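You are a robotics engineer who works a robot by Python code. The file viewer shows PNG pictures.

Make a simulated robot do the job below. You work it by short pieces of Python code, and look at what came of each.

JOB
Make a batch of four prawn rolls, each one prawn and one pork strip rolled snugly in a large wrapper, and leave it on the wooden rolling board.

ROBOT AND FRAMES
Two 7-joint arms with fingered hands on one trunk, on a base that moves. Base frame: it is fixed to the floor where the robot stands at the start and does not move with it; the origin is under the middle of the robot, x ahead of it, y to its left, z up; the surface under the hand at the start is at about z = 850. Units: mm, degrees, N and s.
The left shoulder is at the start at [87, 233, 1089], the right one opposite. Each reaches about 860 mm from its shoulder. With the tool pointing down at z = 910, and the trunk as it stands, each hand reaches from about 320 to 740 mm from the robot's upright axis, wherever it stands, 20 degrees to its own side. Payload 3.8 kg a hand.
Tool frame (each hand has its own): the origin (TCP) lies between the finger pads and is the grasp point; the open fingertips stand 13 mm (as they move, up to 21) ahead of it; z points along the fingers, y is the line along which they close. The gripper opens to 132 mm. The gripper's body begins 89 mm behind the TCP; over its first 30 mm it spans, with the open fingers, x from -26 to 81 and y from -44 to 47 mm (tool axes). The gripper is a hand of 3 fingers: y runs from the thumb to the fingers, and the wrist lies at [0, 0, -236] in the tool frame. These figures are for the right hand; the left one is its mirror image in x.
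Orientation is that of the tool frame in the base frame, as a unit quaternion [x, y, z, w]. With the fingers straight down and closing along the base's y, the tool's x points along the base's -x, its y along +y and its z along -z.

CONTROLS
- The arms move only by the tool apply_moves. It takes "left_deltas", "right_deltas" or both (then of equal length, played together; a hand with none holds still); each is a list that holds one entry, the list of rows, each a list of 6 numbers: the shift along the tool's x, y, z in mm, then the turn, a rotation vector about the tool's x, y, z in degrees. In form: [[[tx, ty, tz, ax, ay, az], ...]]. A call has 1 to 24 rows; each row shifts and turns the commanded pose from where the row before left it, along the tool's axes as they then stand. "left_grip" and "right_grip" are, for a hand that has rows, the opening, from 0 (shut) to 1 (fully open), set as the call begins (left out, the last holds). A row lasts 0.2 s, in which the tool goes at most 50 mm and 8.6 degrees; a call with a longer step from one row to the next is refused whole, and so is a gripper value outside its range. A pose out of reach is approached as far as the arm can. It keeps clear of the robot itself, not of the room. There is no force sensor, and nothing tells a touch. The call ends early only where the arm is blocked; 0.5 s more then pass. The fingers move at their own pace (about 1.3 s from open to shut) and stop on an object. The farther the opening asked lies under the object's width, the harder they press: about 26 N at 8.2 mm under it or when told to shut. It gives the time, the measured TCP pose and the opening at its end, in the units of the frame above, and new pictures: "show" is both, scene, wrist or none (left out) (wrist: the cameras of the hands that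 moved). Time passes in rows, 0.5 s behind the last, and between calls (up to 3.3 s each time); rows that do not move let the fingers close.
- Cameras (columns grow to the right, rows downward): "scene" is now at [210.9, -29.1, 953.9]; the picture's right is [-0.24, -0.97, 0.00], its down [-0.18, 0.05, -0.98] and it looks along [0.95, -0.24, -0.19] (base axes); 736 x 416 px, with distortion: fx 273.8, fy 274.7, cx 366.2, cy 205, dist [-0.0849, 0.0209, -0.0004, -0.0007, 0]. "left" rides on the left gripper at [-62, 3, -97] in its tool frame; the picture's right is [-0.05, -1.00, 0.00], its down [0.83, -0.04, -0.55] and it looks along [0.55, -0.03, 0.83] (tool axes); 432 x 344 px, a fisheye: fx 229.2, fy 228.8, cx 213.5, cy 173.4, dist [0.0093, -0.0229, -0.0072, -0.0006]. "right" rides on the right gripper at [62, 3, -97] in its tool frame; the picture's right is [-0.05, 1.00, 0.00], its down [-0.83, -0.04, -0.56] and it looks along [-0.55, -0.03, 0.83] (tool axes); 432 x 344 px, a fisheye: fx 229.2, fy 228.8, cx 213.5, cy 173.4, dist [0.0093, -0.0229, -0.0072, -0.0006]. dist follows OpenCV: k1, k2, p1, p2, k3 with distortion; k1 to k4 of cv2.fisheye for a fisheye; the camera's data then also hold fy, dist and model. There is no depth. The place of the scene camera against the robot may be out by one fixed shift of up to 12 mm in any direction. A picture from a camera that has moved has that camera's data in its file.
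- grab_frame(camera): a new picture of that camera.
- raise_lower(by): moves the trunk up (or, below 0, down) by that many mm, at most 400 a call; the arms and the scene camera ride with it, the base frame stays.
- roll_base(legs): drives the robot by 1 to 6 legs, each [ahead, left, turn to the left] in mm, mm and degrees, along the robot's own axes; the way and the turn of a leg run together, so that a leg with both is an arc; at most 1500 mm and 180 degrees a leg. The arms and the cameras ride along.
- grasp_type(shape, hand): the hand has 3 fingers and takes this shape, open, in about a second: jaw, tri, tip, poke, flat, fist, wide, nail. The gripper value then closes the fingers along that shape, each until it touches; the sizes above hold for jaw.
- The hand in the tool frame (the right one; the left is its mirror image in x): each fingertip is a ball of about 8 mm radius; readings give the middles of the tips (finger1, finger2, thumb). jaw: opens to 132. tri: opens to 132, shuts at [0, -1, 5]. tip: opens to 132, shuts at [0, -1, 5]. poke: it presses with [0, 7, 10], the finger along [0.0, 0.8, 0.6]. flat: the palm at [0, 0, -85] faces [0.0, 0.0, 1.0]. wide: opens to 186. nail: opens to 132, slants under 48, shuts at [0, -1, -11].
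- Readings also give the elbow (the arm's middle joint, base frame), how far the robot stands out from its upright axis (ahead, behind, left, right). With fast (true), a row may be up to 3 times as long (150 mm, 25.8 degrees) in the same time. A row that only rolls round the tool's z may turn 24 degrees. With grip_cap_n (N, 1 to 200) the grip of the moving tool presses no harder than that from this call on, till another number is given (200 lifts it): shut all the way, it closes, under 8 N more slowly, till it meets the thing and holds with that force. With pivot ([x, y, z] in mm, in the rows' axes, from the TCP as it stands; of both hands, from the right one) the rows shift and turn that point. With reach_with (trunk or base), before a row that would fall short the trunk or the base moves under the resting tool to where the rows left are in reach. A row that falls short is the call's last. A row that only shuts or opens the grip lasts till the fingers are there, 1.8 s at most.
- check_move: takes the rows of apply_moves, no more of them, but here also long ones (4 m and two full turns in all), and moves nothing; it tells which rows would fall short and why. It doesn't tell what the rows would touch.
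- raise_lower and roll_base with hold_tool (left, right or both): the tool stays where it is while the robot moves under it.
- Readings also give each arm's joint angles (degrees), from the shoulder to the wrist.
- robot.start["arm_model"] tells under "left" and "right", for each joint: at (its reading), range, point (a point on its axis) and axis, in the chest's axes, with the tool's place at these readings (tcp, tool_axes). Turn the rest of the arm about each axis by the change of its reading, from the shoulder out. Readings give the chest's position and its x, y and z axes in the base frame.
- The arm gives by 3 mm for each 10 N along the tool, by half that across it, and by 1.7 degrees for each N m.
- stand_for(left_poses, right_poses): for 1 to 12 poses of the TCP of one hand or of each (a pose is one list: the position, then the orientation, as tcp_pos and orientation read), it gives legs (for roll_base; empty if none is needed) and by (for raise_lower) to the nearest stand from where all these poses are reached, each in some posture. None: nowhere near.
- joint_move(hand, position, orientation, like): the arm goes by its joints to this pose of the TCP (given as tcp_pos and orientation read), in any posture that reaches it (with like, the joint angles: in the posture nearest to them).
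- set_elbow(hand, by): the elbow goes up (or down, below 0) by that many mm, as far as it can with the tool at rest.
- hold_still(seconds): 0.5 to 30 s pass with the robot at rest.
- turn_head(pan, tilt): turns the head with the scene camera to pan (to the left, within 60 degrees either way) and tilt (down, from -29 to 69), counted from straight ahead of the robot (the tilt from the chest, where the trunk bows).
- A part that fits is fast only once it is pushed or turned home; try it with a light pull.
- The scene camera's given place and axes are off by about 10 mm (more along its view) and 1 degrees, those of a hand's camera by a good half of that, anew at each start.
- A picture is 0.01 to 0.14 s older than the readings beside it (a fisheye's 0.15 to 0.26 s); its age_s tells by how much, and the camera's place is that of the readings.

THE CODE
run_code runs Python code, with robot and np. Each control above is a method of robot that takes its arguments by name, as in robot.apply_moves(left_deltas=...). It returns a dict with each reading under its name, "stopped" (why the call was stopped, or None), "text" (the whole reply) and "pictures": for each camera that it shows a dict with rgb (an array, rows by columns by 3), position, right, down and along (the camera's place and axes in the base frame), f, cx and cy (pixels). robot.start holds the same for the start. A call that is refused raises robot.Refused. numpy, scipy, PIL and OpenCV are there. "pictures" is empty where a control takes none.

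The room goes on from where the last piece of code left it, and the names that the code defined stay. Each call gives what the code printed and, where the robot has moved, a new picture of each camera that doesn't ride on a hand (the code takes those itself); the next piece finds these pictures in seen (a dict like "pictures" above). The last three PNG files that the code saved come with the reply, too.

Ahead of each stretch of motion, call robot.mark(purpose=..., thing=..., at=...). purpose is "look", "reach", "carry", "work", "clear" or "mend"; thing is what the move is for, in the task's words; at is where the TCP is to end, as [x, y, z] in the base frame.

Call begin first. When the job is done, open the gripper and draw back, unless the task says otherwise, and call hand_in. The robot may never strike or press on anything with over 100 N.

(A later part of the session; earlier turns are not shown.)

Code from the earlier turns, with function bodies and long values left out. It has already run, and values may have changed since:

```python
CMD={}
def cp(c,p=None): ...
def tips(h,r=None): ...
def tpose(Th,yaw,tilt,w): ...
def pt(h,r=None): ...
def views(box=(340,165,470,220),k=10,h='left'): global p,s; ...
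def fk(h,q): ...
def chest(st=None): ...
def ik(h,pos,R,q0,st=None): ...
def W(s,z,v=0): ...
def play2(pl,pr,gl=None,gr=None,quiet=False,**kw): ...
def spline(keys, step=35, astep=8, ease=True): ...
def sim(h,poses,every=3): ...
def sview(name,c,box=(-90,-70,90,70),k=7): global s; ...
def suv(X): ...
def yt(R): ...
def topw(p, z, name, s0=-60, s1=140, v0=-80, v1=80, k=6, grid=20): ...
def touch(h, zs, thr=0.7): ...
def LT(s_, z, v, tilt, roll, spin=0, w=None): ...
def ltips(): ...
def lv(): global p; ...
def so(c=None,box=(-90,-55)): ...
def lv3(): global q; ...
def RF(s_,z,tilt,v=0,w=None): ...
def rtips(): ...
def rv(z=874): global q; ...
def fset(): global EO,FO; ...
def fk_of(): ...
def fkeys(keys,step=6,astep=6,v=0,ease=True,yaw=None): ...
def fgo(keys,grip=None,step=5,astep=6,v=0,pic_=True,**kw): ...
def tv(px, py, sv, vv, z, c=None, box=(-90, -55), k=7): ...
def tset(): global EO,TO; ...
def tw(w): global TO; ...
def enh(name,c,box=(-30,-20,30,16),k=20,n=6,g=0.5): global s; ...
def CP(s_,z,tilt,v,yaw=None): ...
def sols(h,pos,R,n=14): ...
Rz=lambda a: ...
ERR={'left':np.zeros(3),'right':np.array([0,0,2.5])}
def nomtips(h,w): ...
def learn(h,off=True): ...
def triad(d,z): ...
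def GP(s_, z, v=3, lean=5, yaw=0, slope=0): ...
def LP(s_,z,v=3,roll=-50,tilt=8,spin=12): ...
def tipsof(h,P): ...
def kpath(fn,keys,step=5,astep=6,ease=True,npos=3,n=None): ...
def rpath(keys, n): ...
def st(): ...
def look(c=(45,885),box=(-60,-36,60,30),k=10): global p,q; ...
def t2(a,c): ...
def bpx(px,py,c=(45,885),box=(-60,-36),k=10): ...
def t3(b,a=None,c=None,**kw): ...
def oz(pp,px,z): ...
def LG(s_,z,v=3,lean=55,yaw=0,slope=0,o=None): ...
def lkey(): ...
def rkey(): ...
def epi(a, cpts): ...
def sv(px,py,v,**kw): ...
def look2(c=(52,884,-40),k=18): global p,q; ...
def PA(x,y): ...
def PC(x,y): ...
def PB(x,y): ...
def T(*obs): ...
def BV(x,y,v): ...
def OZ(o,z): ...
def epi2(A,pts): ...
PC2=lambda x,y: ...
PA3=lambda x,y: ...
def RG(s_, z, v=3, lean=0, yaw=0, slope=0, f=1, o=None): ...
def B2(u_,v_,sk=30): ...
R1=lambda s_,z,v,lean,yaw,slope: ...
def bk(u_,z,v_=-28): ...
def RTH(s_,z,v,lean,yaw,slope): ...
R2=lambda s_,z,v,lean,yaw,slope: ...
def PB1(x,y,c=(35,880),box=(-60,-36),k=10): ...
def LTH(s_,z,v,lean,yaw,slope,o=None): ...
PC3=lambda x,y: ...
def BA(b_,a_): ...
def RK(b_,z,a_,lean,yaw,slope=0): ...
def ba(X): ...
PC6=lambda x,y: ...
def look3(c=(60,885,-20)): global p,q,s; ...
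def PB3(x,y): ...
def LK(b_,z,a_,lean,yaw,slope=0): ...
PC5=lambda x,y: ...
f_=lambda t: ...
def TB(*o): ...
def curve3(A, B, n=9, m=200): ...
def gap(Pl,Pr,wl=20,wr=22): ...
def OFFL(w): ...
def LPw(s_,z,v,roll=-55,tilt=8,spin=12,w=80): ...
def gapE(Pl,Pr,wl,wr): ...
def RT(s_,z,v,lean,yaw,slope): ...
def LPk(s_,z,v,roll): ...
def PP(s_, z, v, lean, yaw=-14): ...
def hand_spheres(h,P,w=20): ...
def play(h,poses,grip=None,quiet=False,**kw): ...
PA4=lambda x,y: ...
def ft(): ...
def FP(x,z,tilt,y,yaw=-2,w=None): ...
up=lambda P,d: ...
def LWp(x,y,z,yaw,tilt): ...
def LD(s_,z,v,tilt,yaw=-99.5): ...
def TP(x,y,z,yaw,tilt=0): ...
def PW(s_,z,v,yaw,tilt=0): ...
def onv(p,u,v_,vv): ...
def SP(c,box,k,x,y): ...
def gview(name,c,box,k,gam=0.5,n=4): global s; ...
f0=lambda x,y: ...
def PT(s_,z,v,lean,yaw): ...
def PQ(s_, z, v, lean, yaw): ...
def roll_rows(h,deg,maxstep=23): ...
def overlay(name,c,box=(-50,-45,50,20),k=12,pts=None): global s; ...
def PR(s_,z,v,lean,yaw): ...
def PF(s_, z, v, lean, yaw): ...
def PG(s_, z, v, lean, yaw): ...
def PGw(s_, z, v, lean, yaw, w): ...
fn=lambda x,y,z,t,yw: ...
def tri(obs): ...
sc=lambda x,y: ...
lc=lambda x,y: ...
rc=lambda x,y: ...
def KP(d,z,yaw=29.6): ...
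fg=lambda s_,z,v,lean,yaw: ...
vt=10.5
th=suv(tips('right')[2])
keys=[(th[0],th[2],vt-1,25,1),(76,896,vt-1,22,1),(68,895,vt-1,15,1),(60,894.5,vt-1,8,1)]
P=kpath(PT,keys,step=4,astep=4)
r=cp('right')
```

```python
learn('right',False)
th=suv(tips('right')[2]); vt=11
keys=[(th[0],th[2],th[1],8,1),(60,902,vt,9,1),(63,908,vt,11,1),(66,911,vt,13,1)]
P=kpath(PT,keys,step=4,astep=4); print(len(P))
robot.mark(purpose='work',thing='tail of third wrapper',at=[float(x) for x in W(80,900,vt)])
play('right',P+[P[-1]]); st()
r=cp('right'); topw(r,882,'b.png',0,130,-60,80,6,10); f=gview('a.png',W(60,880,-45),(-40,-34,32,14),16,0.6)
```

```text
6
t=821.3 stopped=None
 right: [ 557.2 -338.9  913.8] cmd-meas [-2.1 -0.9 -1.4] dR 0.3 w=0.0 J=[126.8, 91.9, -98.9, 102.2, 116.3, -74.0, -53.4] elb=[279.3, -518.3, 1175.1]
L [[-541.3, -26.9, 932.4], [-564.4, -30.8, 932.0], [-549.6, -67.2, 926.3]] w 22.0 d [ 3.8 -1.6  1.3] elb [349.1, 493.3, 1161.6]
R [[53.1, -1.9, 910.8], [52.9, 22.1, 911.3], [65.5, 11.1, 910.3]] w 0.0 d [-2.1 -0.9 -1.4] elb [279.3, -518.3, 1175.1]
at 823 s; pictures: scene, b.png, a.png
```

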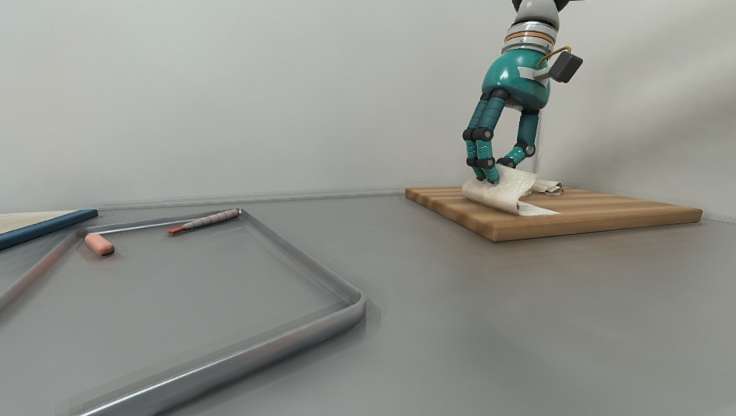

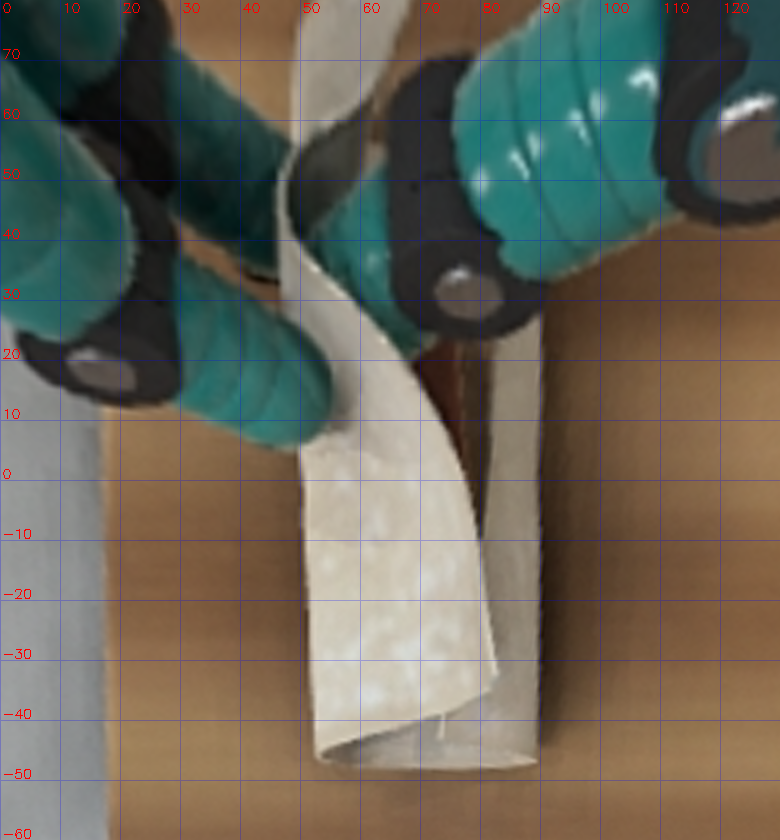

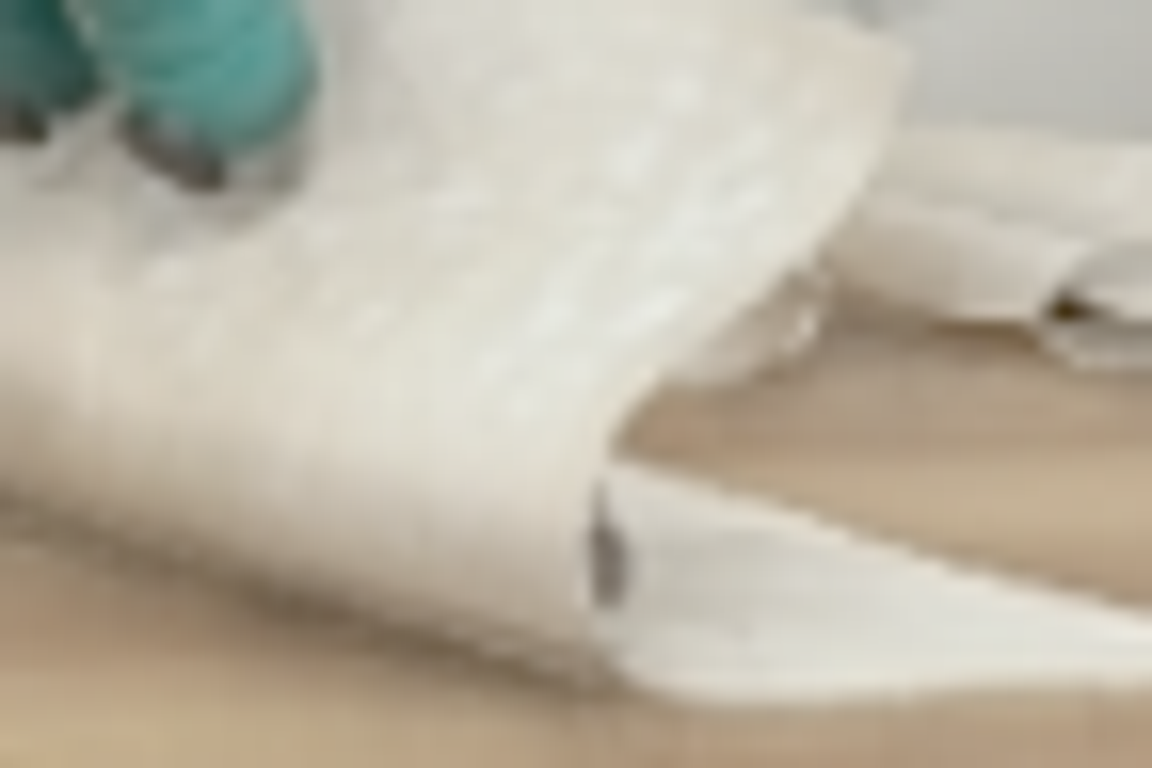

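```python
r=cp('right'); topw(r,872,'b.png',0,150,-70,90,6,10); sview('a.png',W(70,880,0),(-60,-45,70,30),9)
```

```text
at 823 s; pictures: b.png, a.png
```

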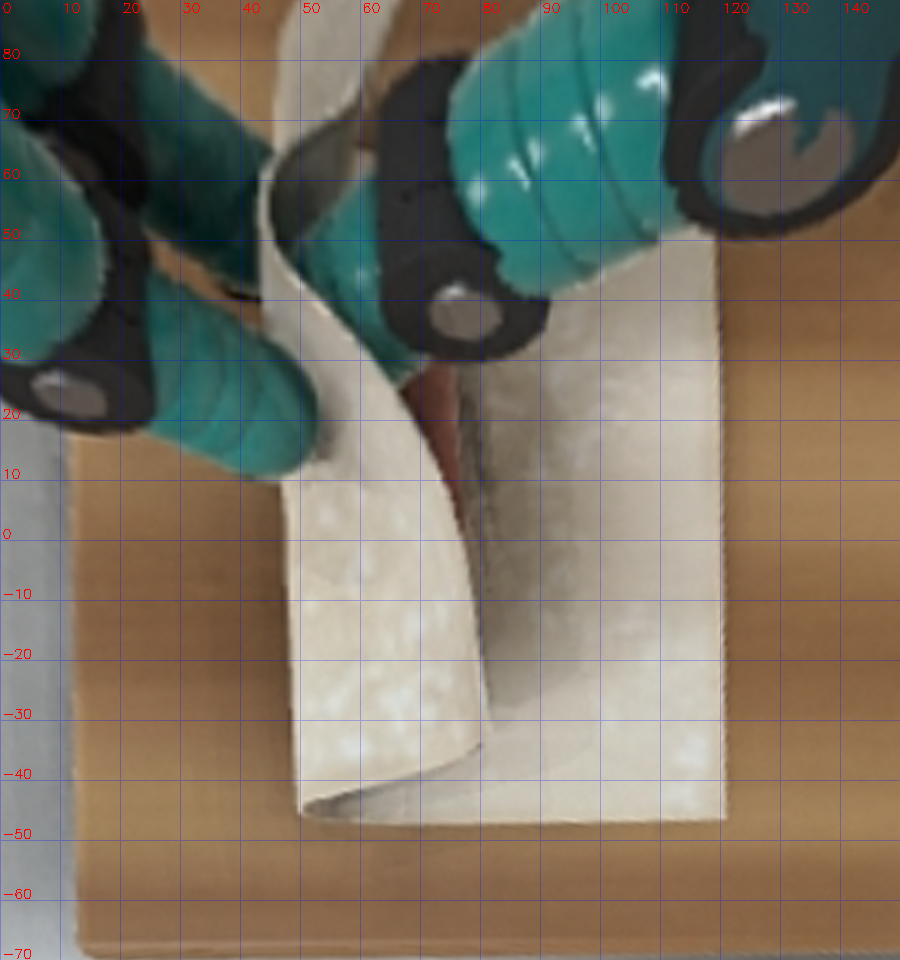

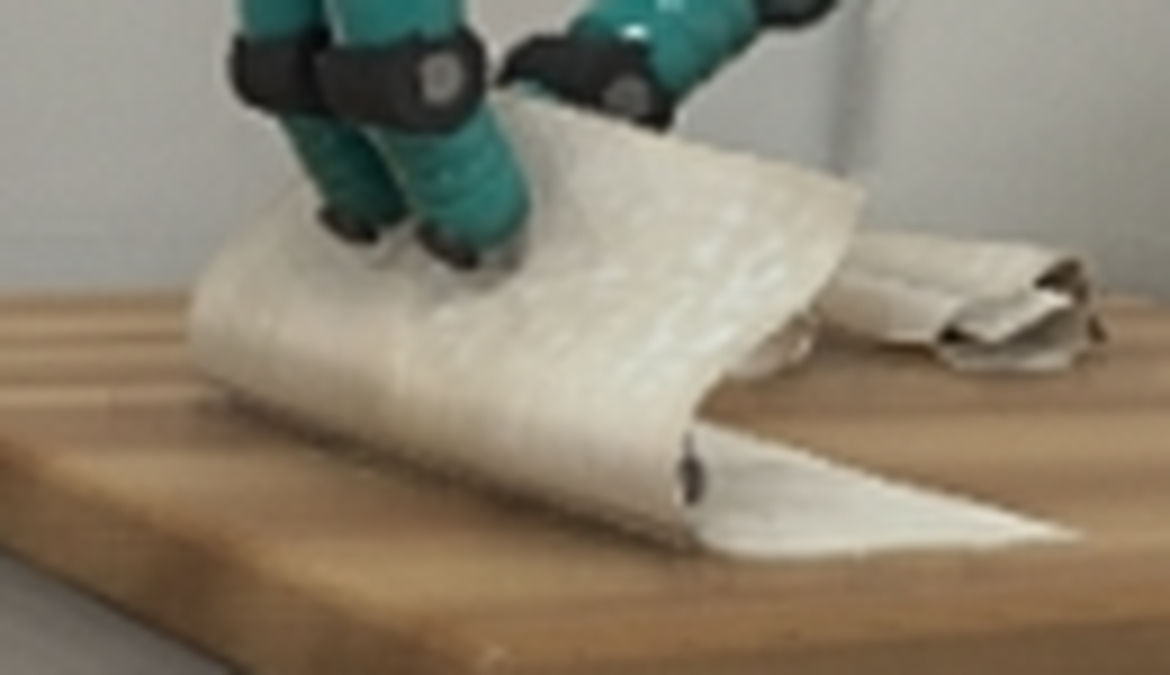

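```python
learn('right',False)
th=suv(tips('right')[2]); vt=10
keys=[(th[0],th[2],th[1],13,1),(52,909,vt,5,1),(36,904,vt,-6,0.5),(23,896,vt,-16,0),(15,889,vt,-25,0),(12.5,883.5,vt,-29,0)]
P=kpath(PT,keys,step=7,astep=5.5); print(len(P))
robot.mark(purpose='mend',thing='third wrapper',at=[float(x) for x in P[-1][0]])
play('right',P,quiet=True); st()
Tt,Rr=CMD['right']; c=suv(Tt-ERR['right']+Rr.apply([0,-0.5,4.5])); print(c); vv=c[1]
P=[PP(c[0]-1,c[2]-0.5,vv,-29,0),PP(c[0]-4,c[2]-1,vv,-29,0)]+kpath(PP,[(c[0]-4,c[2]-1,vv,-29,0),(-9,881,vv,-28,0),(-12,892,vv,-25,0),(5,907,vv,-15,0),(38,910,vv-1,-4,0)],step=9,astep=5)
play('right',P+[P[-1]],32/132,grip_cap_n=200); learn('right'); st()
r=cp('right'); topw(r,869,'b.png',-30,140,-60,80,6,10); topw(r,875,'c.png',-30,140,-60,80,6,10); sview('a.png',W(50,880,0),(-80,-50,80,35),7)
```

```text
11
L [[-541.1, -26.9, 932.5], [-564.2, -30.9, 932.1], [-549.4, -67.2, 926.4]] w 22.0 d [ 3.9 -1.4  1.2] elb [349.4, 491.9, 1163.3]
R [[4.2, -1.8, 877.7], [4.1, 22.2, 878.3], [12.8, 11.0, 884.6]] w 0.0 d [-2.4  1.  -3.3] elb [405.9, -394.0, 1193.1]
[ 10.   10.4 880.6]
t=828.3 stopped=None
 right: [ 558.6 -315.9  915. ] cmd-meas [-1.   1.  -1.9] dR 0.3 w=31.1 J=[130.0, 80.8, -99.3, 104.4, 105.1, -83.5, -36.6] elb=[326.7, -480.2, 1189.6]
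L [[-541.2, -26.9, 932.4], [-564.3, -30.8, 932.0], [-549.5, -67.1, 926.3]] w 22.0 d [ 3.8 -1.5  1.3] elb [347.4, 494.4, 1165.6]
R [[15.7, -3.7, 907.8], [16.1, 20.4, 908.5], [64.6, 8.3, 912.6]] w 31.1 d [-1.   1.  -1.9] elb [326.7, -480.2, 1189.6]
at 828 s; pictures: scene, b.png, c.png, a.png
```

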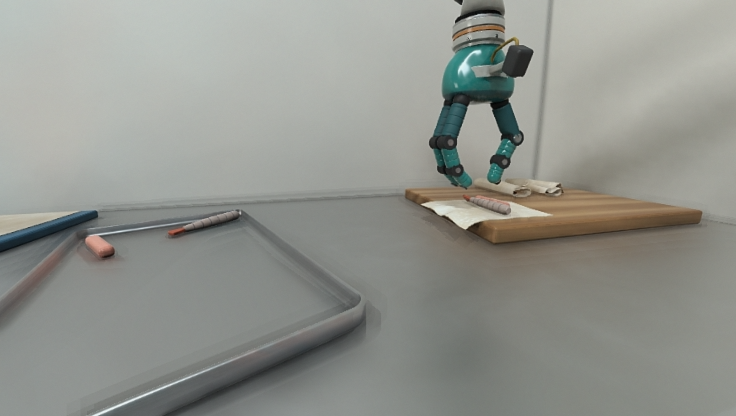

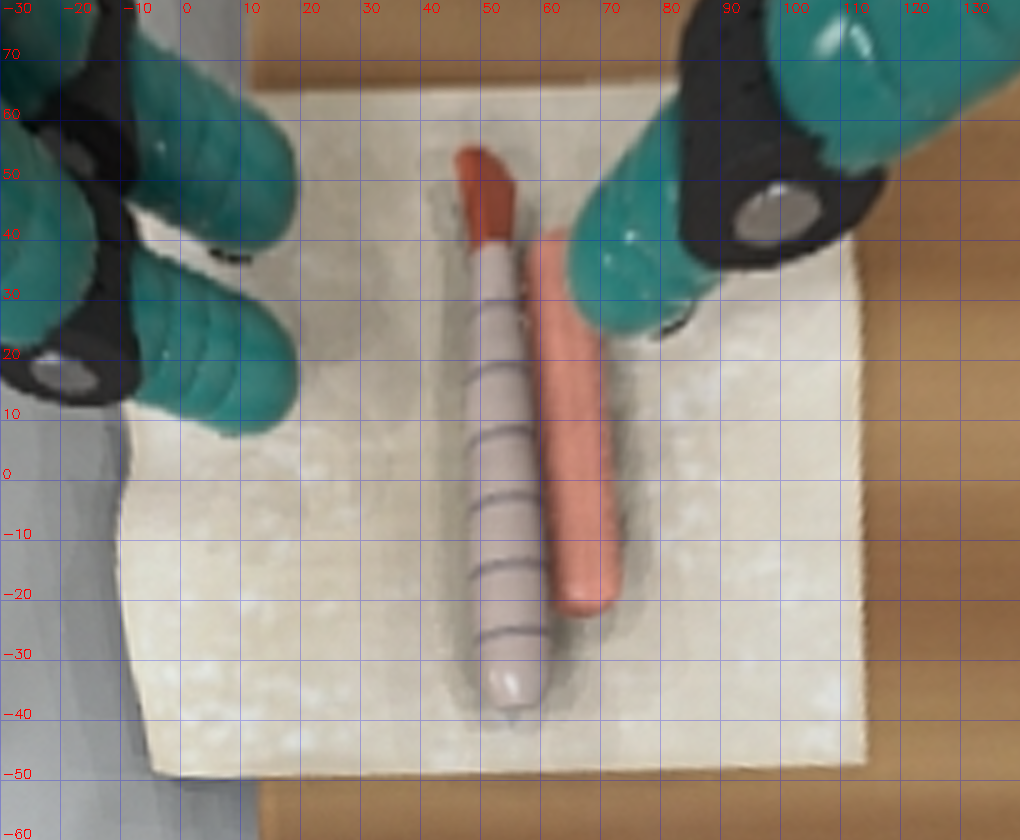

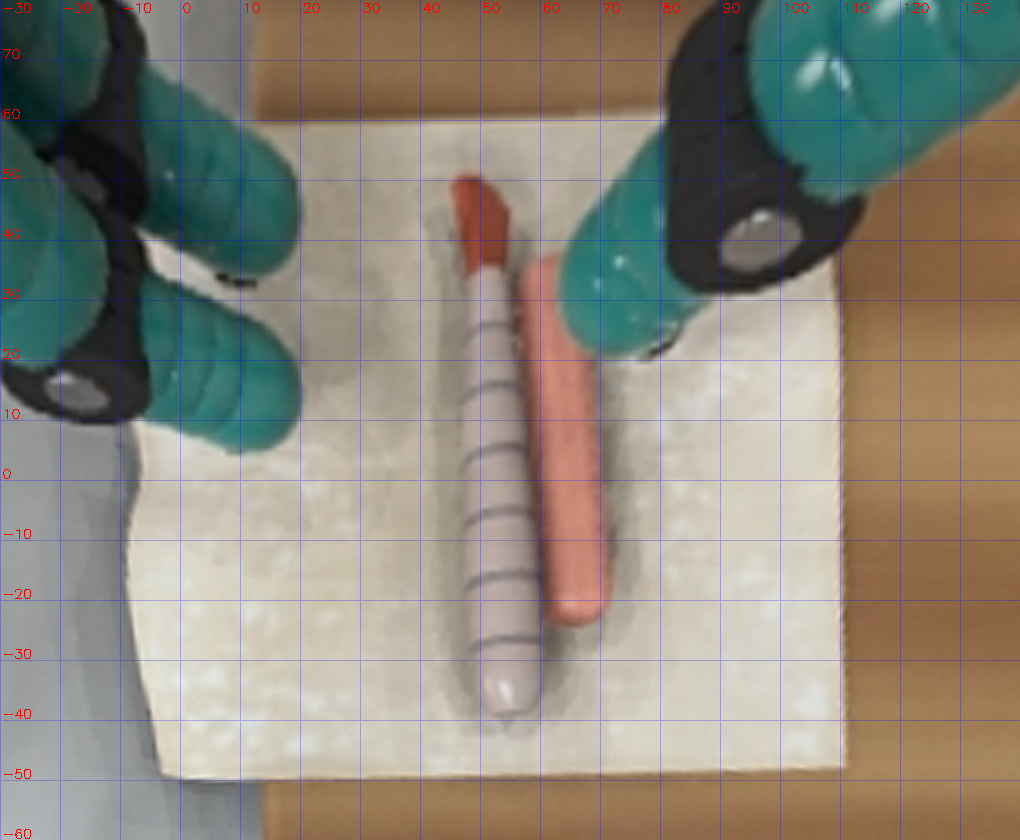

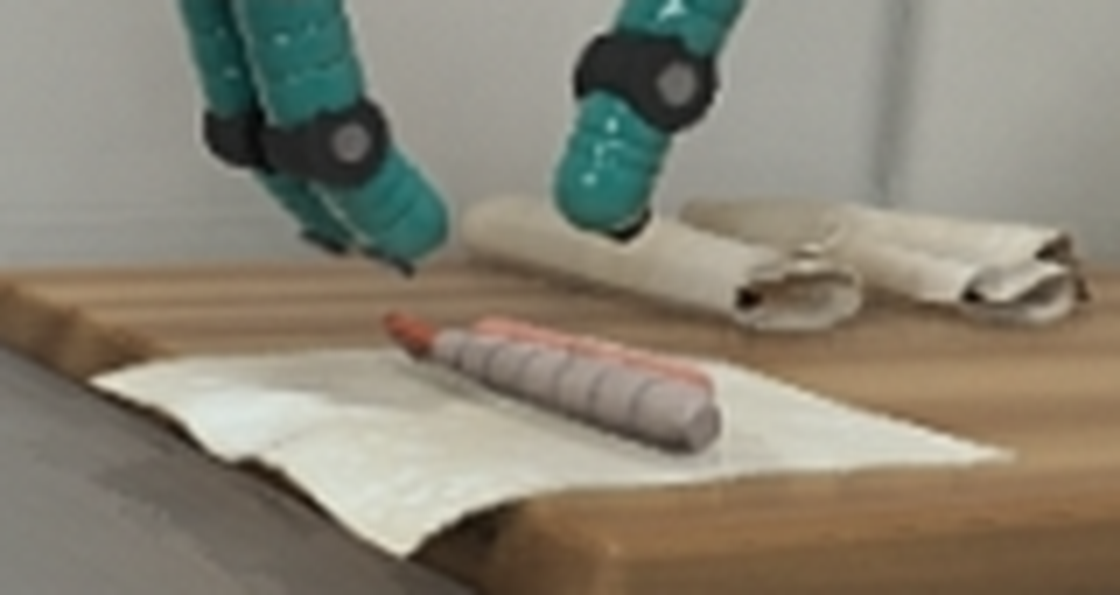

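```python
Tt,Rr=CMD['right']; c=suv(Tt-ERR['right']+Rr.apply([0,-0.5,4.5]))
P=kpath(PP,[(c[0],c[2],c[1],-4,0),(53,903,7,-1,2),(57,892,6,0,3),(57.3,881,6,0,3)],step=9)
robot.mark(purpose='mend',thing='third pork strip and prawn',at=[float(x) for x in W(49,885,6)])
play('right',P+[P[-1]]); st()
r=cp('right'); topw(r,875,'b.png',-30,140,-60,80,6,10)
```

```text
t=829.9 stopped=None
 right: [ 552.3 -329.4  885.3] cmd-meas [-0.2 -2.3 -1.7] dR 0.5 w=31.1 J=[127.2, 84.8, -101.3, 106.2, 105.0, -77.3, -42.8] elb=[312.8, -496.1, 1179.4]
L [[-541.2, -26.9, 932.5], [-564.3, -30.8, 932.1], [-549.5, -67.1, 926.4]] w 22.0 d [ 3.8 -1.5  1.2] elb [350.0, 490.2, 1164.0]
R [[30.2, -8.8, 879.6], [29.6, 15.3, 880.3], [78.7, 5.4, 881.4]] w 31.1 d [-0.2 -2.3 -1.7] elb [312.8, -496.1, 1179.4]
at 830 s; pictures: scene, b.png
```

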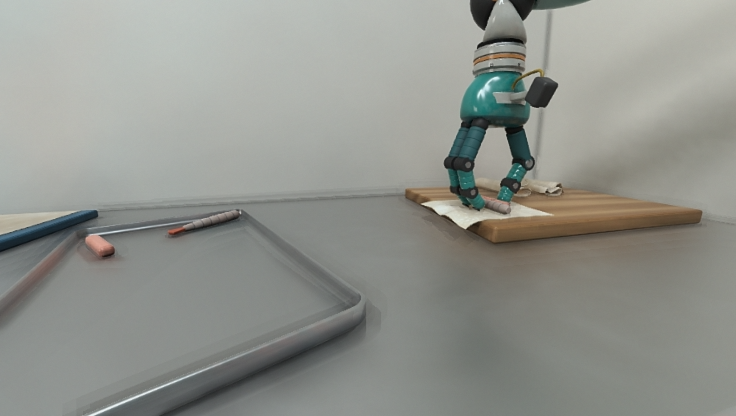

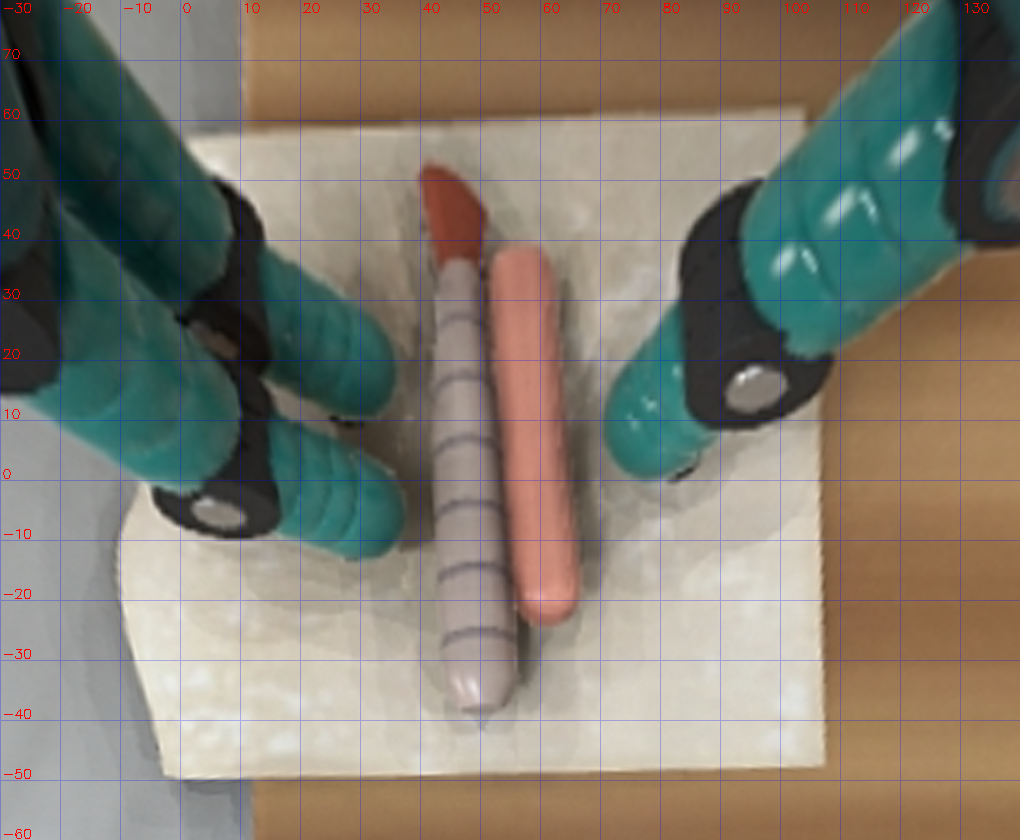

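```python
learn('right')
P=[PP(53.3,881,4.5,0,3)]*3
play('right',P,20/132,grip_cap_n=2,quiet=True); st()
P=[PP(52,881.3,4.8,0,2.7),PP(49,881.3,5,0,2),PP(46,881.2,5,0,1.2),PP(44.8,880.8,5,0,1)]
play('right',P,quiet=True); st()
robot.mark(purpose='reach',thing='edge of third wrapper',at=[float(x) for x in W(0,876,7)])
P=[PP(44.8,880.8,5,0,1),PP(44.8,882,5,0,1),PP(44.8,889,5,0,1),PP(42,899,6,-3,1),PP(34,905,7,-9,1)]
play('right',P+[P[-1]],29/132,grip_cap_n=200); learn('right'); st()
r=cp('right'); topw(r,869,'b.png',-30,140,-60,80,6,10); topw(r,875,'c.png',-30,140,-60,80,6,10); sview('a.png',W(50,880,0),(-80,-50,80,35),7)
```

```text
L [[-541.2, -26.9, 932.3], [-564.3, -30.8, 931.9], [-549.5, -67.1, 926.2]] w 22.0 d [ 3.8 -1.5  1.4] elb [350.0, 490.2, 1164.0]
R [[34.9, -8.1, 879.6], [33.4, 15.8, 880.0], [73.0, 5.4, 881.4]] w 23.0 d [-0.3 -1.3 -1.1] elb [311.8, -497.1, 1181.4]
L [[-541.3, -27.1, 932.5], [-564.4, -31.0, 932.1], [-549.6, -67.4, 926.4]] w 22.0 d [ 4.  -1.6  1.2] elb [350.0, 490.2, 1164.0]
R [[27.7, -5.9, 879.0], [27.6, 18.6, 880.1], [65.5, 8.1, 879.5]] w 19.8 d [-2.  -0.7 -1.3] elb [318.2, -493.5, 1179.7]
t=833.9 stopped=None
 right: [ 561.4 -308.5  909.7] cmd-meas [-3.6 -3.  -2.1] dR 0.4 w=29.3 J=[131.1, 77.2, -100.7, 104.7, 102.6, -85.7, -33.8] elb=[341.1, -469.6, 1192.4]
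L [[-540.8, -26.9, 932.5], [-563.9, -30.8, 932.2], [-549.1, -67.2, 926.6]] w 22.0 d [ 3.9 -1.1  1.1] elb [350.0, 490.2, 1164.0]
R [[10.3, -2.0, 900.6], [9.5, 21.2, 901.2], [55.4, 10.9, 909.2]] w 29.3 d [-3.6 -3.  -2.1] elb [341.1, -469.6, 1192.4]
at 834 s; pictures: scene, b.png, c.png, a.png
```

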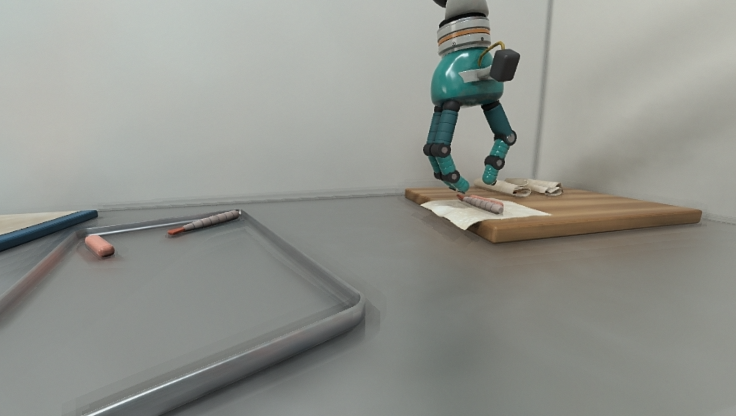

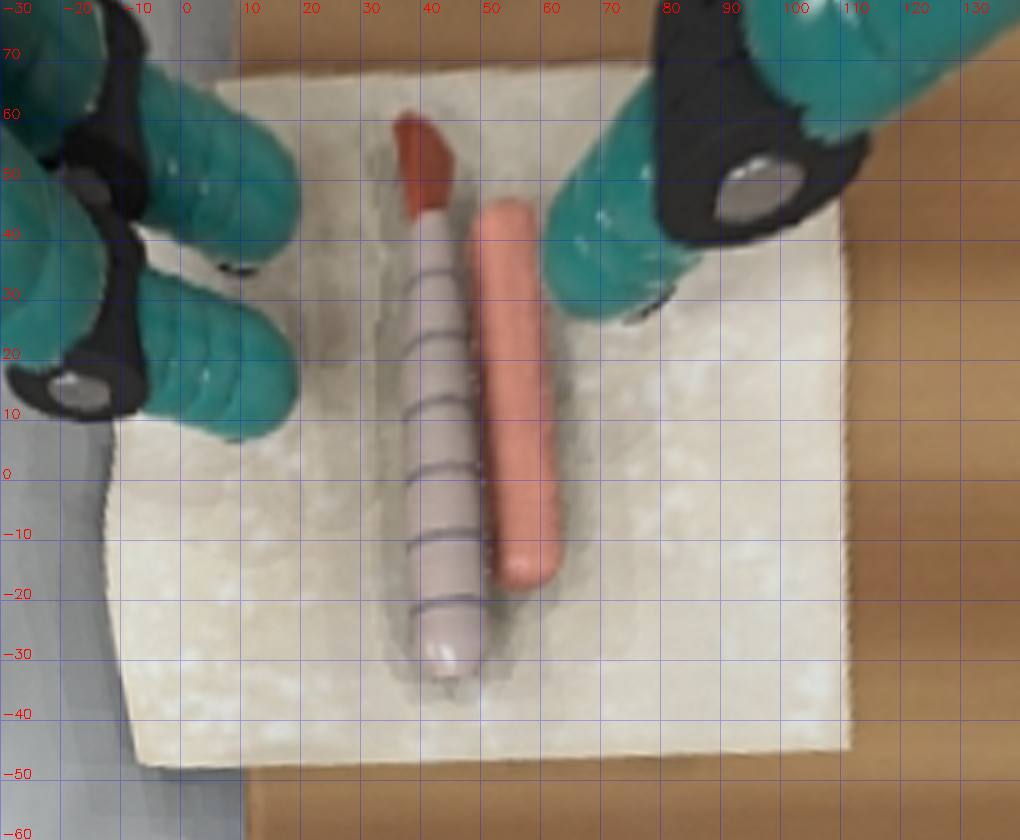

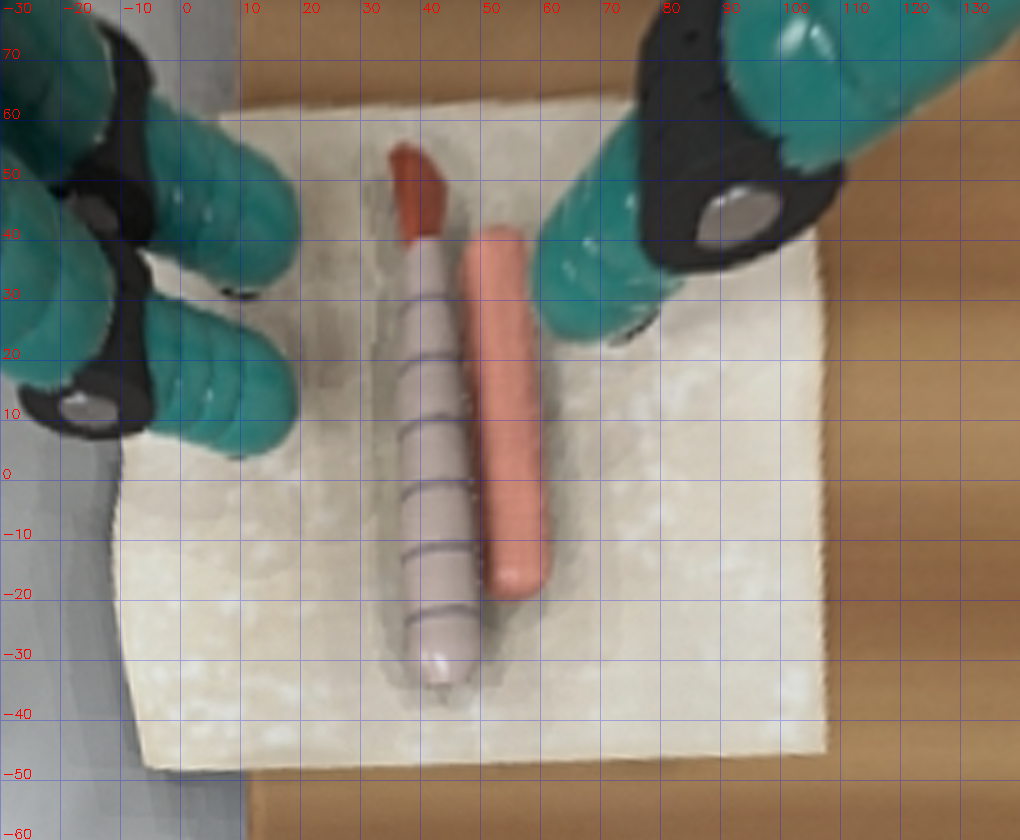

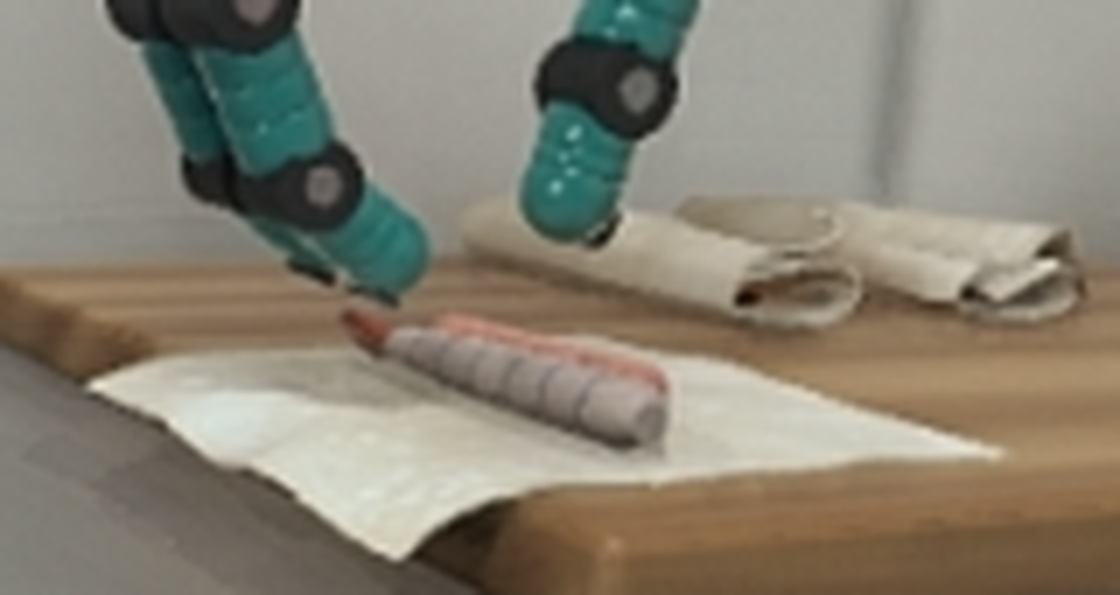

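```python
Tr=np.array([suv(x) for x in tips('right')]); F=(Tr[0]+Tr[1])/2
ERR['right']=np.array([-2.2,-1.0,-2.0])
fg=lambda s_,z,v,lean,yaw: PGw(s_,z,v,lean,yaw,21)
keys=[(F[0]+6,F[2]+0.6,F[1]-1.5,-9,1),(-10,896,10,-20,1.3),(-25,881,11,-29,1.3),(-28,868,11,-32,1.3),(-22,860.6,11,-32,1.3),(-12.5,860.2,11,-32,1.3)]
P=kpath(fg,keys,step=7,astep=5); print(len(P))
play('right',P+[P[-1]],21/132); st()
r=cp('right'); topw(r,868,'b.png',-40,90,-60,80,6,10); sview('a.png',W(20,880,0),(-80,-50,80,35),7)
```

```text
13
t=836.8 stopped=None
 right: [ 567.  -279.6  875. ] cmd-meas [-1.6  0.2 -2.6] dR 0.5 w=20.1 J=[131.4, 56.3, -108.3, 99.2, 96.1, -95.7, -20.8] elb=[417.0, -377.3, 1185.7]
L [[-541.3, -26.8, 932.4], [-564.4, -30.7, 932.0], [-549.7, -67.1, 926.3]] w 22.0 d [ 3.7 -1.6  1.3] elb [350.0, 490.2, 1164.0]
R [[-10.1, -1.6, 861.4], [-12.0, 23.0, 860.3], [20.1, 11.3, 881.7]] w 20.1 d [-1.6  0.2 -2.6] elb [417.0, -377.3, 1185.7]
at 837 s; pictures: scene, b.png, a.png
```

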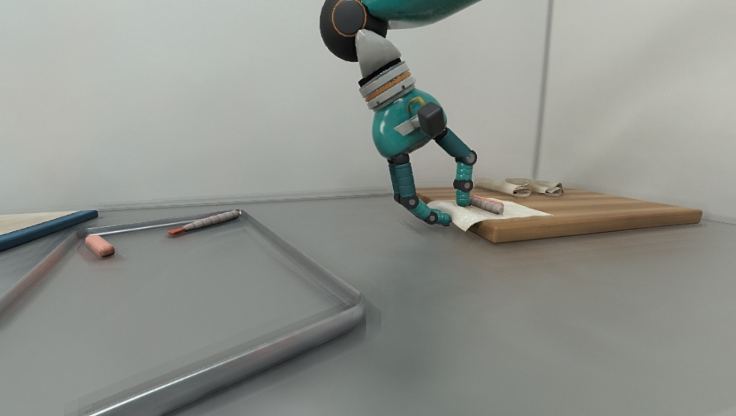

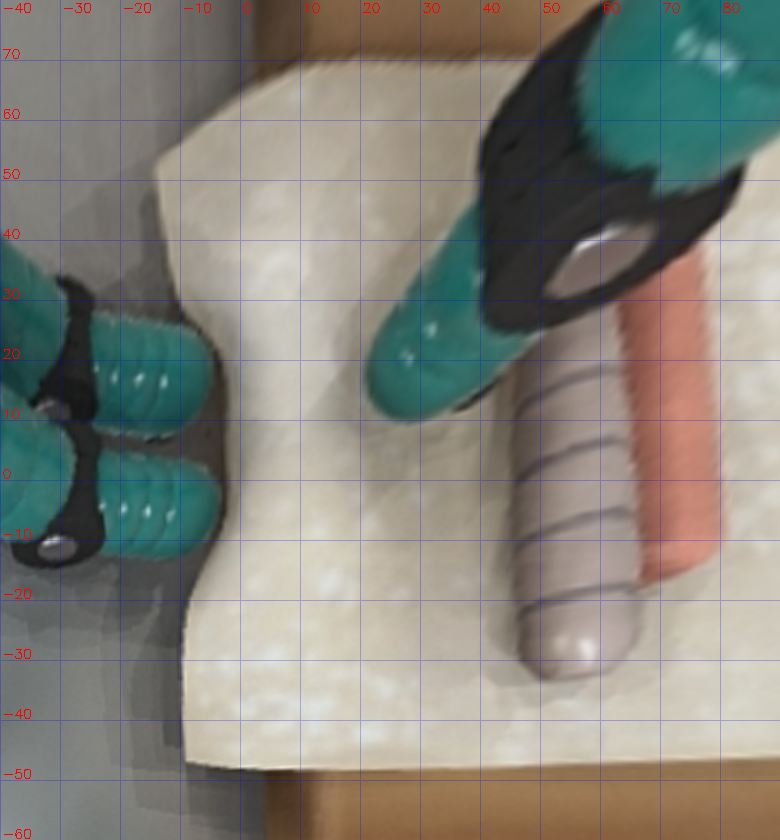

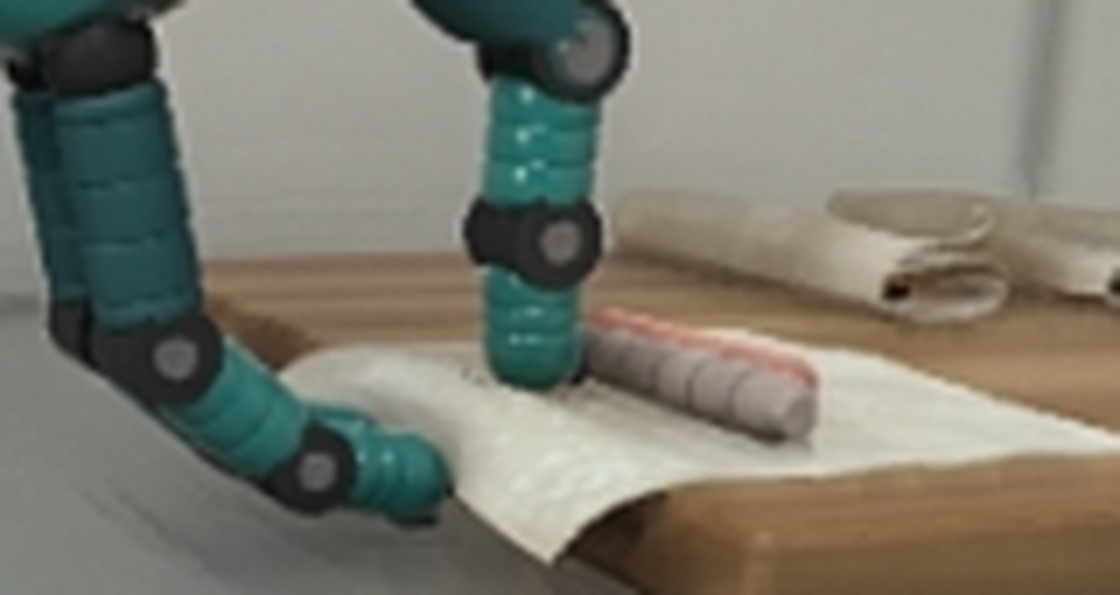

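```python
learn('right')
robot.mark(purpose='mend',thing='third wrapper',at=[float(x) for x in W(5,872,11)])
P=[fg(-15,860.8,11,-31,1.3),fg(-19.5,860.8,11,-28,1.3),fg(-20.5,860.8,11,-25,1.3),fg(-20.5,860.5,11,-23,1.3)]
play('right',P+[P[-1]],quiet=True); st()
r=cp('right'); topw(r,868,'b.png',-40,90,-60,80,6,10); sview('a.png',W(20,880,0),(-80,-50,80,35),7)
```

```text
L [[-541.3, -27.4, 932.3], [-564.4, -31.3, 931.9], [-549.7, -67.7, 926.2]] w 22.0 d [ 4.3 -1.7  1.4] elb [350.0, 490.2, 1164.0]
R [[-20.6, -0.7, 862.0], [-22.6, 23.9, 861.3], [14.6, 12.0, 878.5]] w 24.0 d [-2.3 -1.  -3.8] elb [403.6, -400.4, 1187.4]
at 838 s; pictures: scene, b.png, a.png
```

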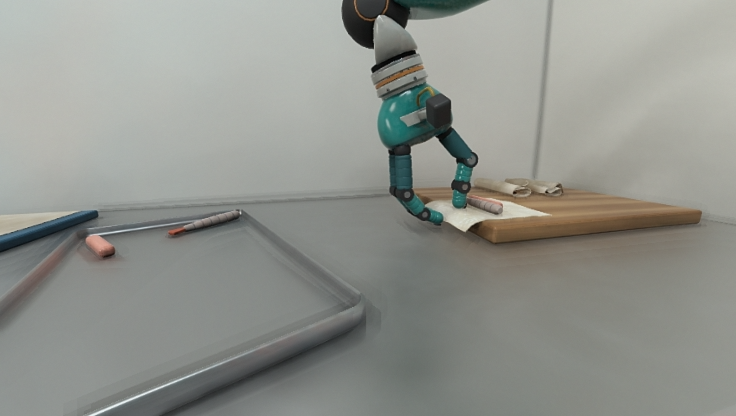

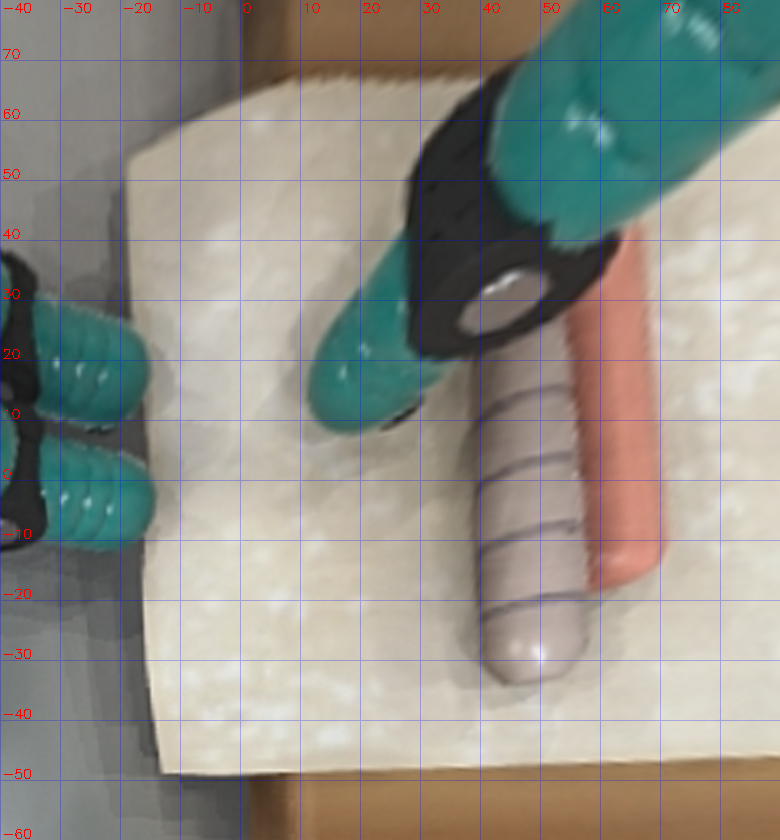

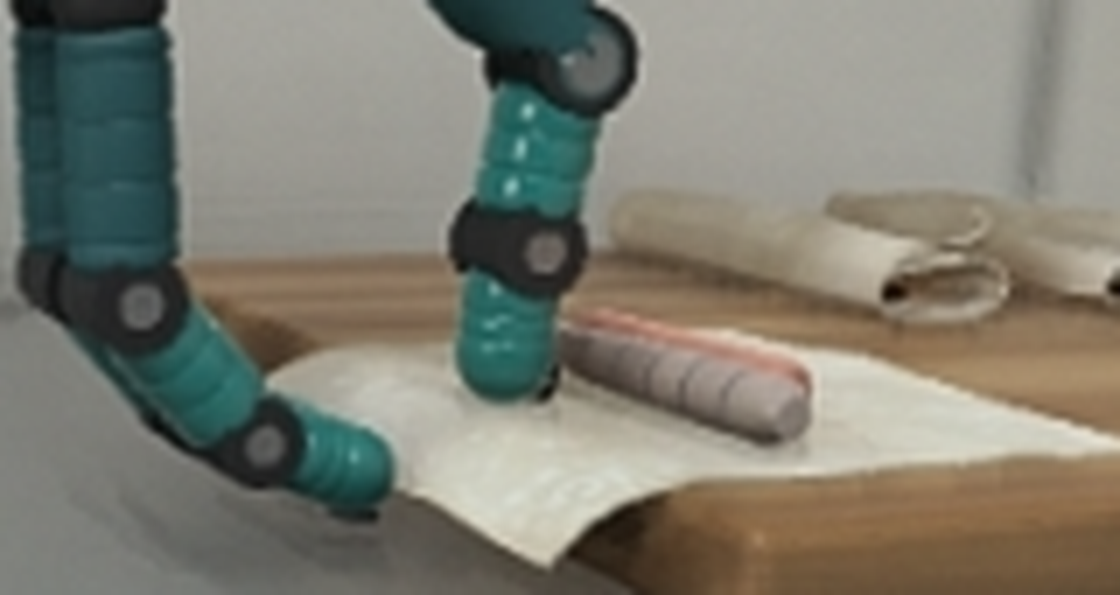

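```python
P=[fg(s_,860.5,11,-23,1.3) for s_ in (-19,-16,-13,-10.8)]
play('right',P,quiet=True); st()
P=[fg(-12,860.3,11,-27,1.3),fg(-15.5,859.8,11,-30,1.3),fg(-17,859.3,11,-32,1.3)]
play('right',P+[P[-1]],quiet=True); st()
r=cp('right'); topw(r,868,'b.png',-40,90,-60,80,6,10); sview('a.png',W(20,880,0),(-80,-50,80,35),7)
```

```text
L [[-541.5, -26.2, 932.7], [-564.6, -30.1, 932.3], [-549.9, -66.5, 926.6]] w 22.0 d [ 3.1 -1.7  1. ] elb [350.0, 490.2, 1164.0]
R [[-9.3, -0.6, 865.8], [-11.4, 23.4, 865.3], [15.6, 12.3, 879.9]] w 18.3 d [-2.6 -3.2 -5.8] elb [399.5, -406.8, 1189.0]
L [[-540.1, -26.5, 932.4], [-563.3, -30.4, 932.0], [-548.5, -66.8, 926.3]] w 22.0 d [ 3.6 -0.4  1.3] elb [345.5, 493.6, 1161.8]
R [[-12.3, -0.1, 863.2], [-15.3, 24.1, 861.8], [13.7, 13.1, 880.4]] w 17.3 d [-2.6  0.3 -3.7] elb [419.4, -371.2, 1187.1]
at 841 s; pictures: scene, b.png, a.png
```

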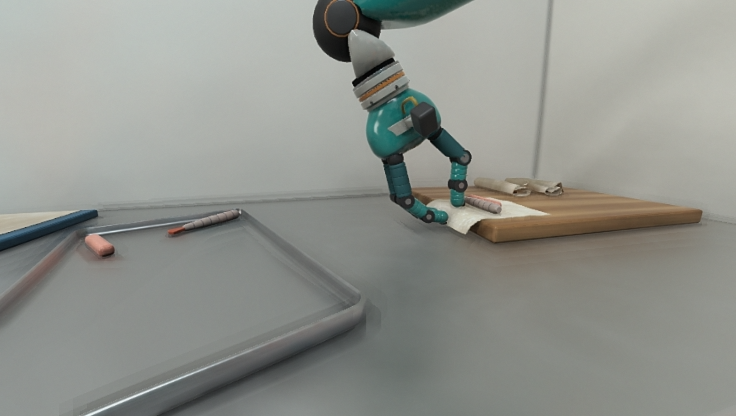

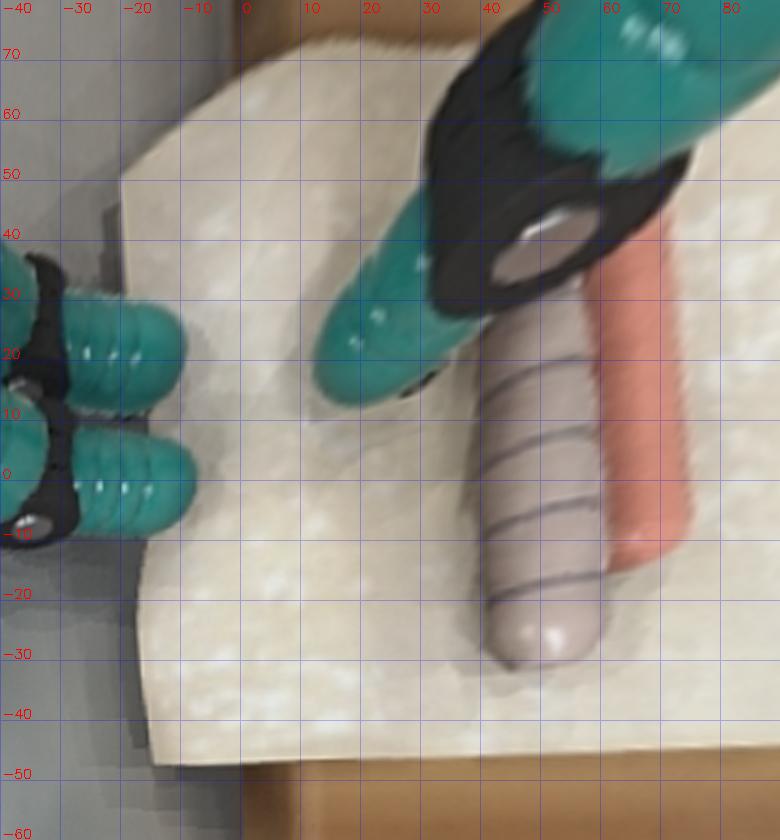

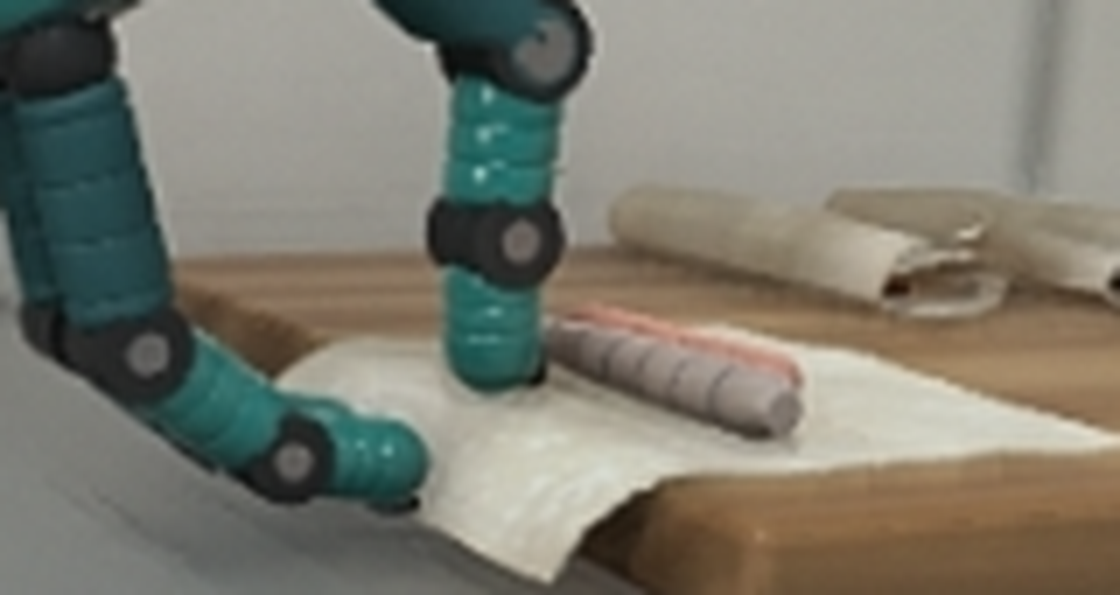

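```python
ERR['right']=np.array([-2.0,-1.0,-2.0])
keys=[(-17,859.3,11,-32,1.3),(-19,868,11,-31,1.3),(-14,886,11,-26,1.3),(15,900,11,-17,1.3),(55,900,11,-9,1.3),(72,892,11,-7,1.3),(74,885,11,-7,1.3)]
P=kpath(fg,keys,step=12,astep=5); print(len(P))
play('right',P+[P[-1]],20/132); learn('right'); st()
r=cp('right'); topw(r,869,'b.png',-30,140,-60,80,6,10); sview('a.png',W(50,880,0),(-80,-50,80,35),7)
```

```text
12
t=843.4 stopped=None
 right: [ 551.5 -367.9  892.1] cmd-meas [-0.9 -1.5 -1.8] dR 0.2 w=20.4 J=[129.6, 85.6, -103.3, 104.9, 101.1, -82.6, -42.7] elb=[307.9, -501.7, 1183.1]
L [[-540.0, -26.5, 931.9], [-563.2, -30.4, 931.5], [-548.4, -66.7, 925.8]] w 22.0 d [ 3.6 -0.3  1.8] elb [347.4, 491.9, 1162.8]
R [[75.1, -2.4, 884.9], [75.0, 22.4, 884.7], [111.4, 10.4, 890.4]] w 20.4 d [-0.9 -1.5 -1.8] elb [307.9, -501.7, 1183.1]
at 843 s; pictures: scene, b.png, a.png
```

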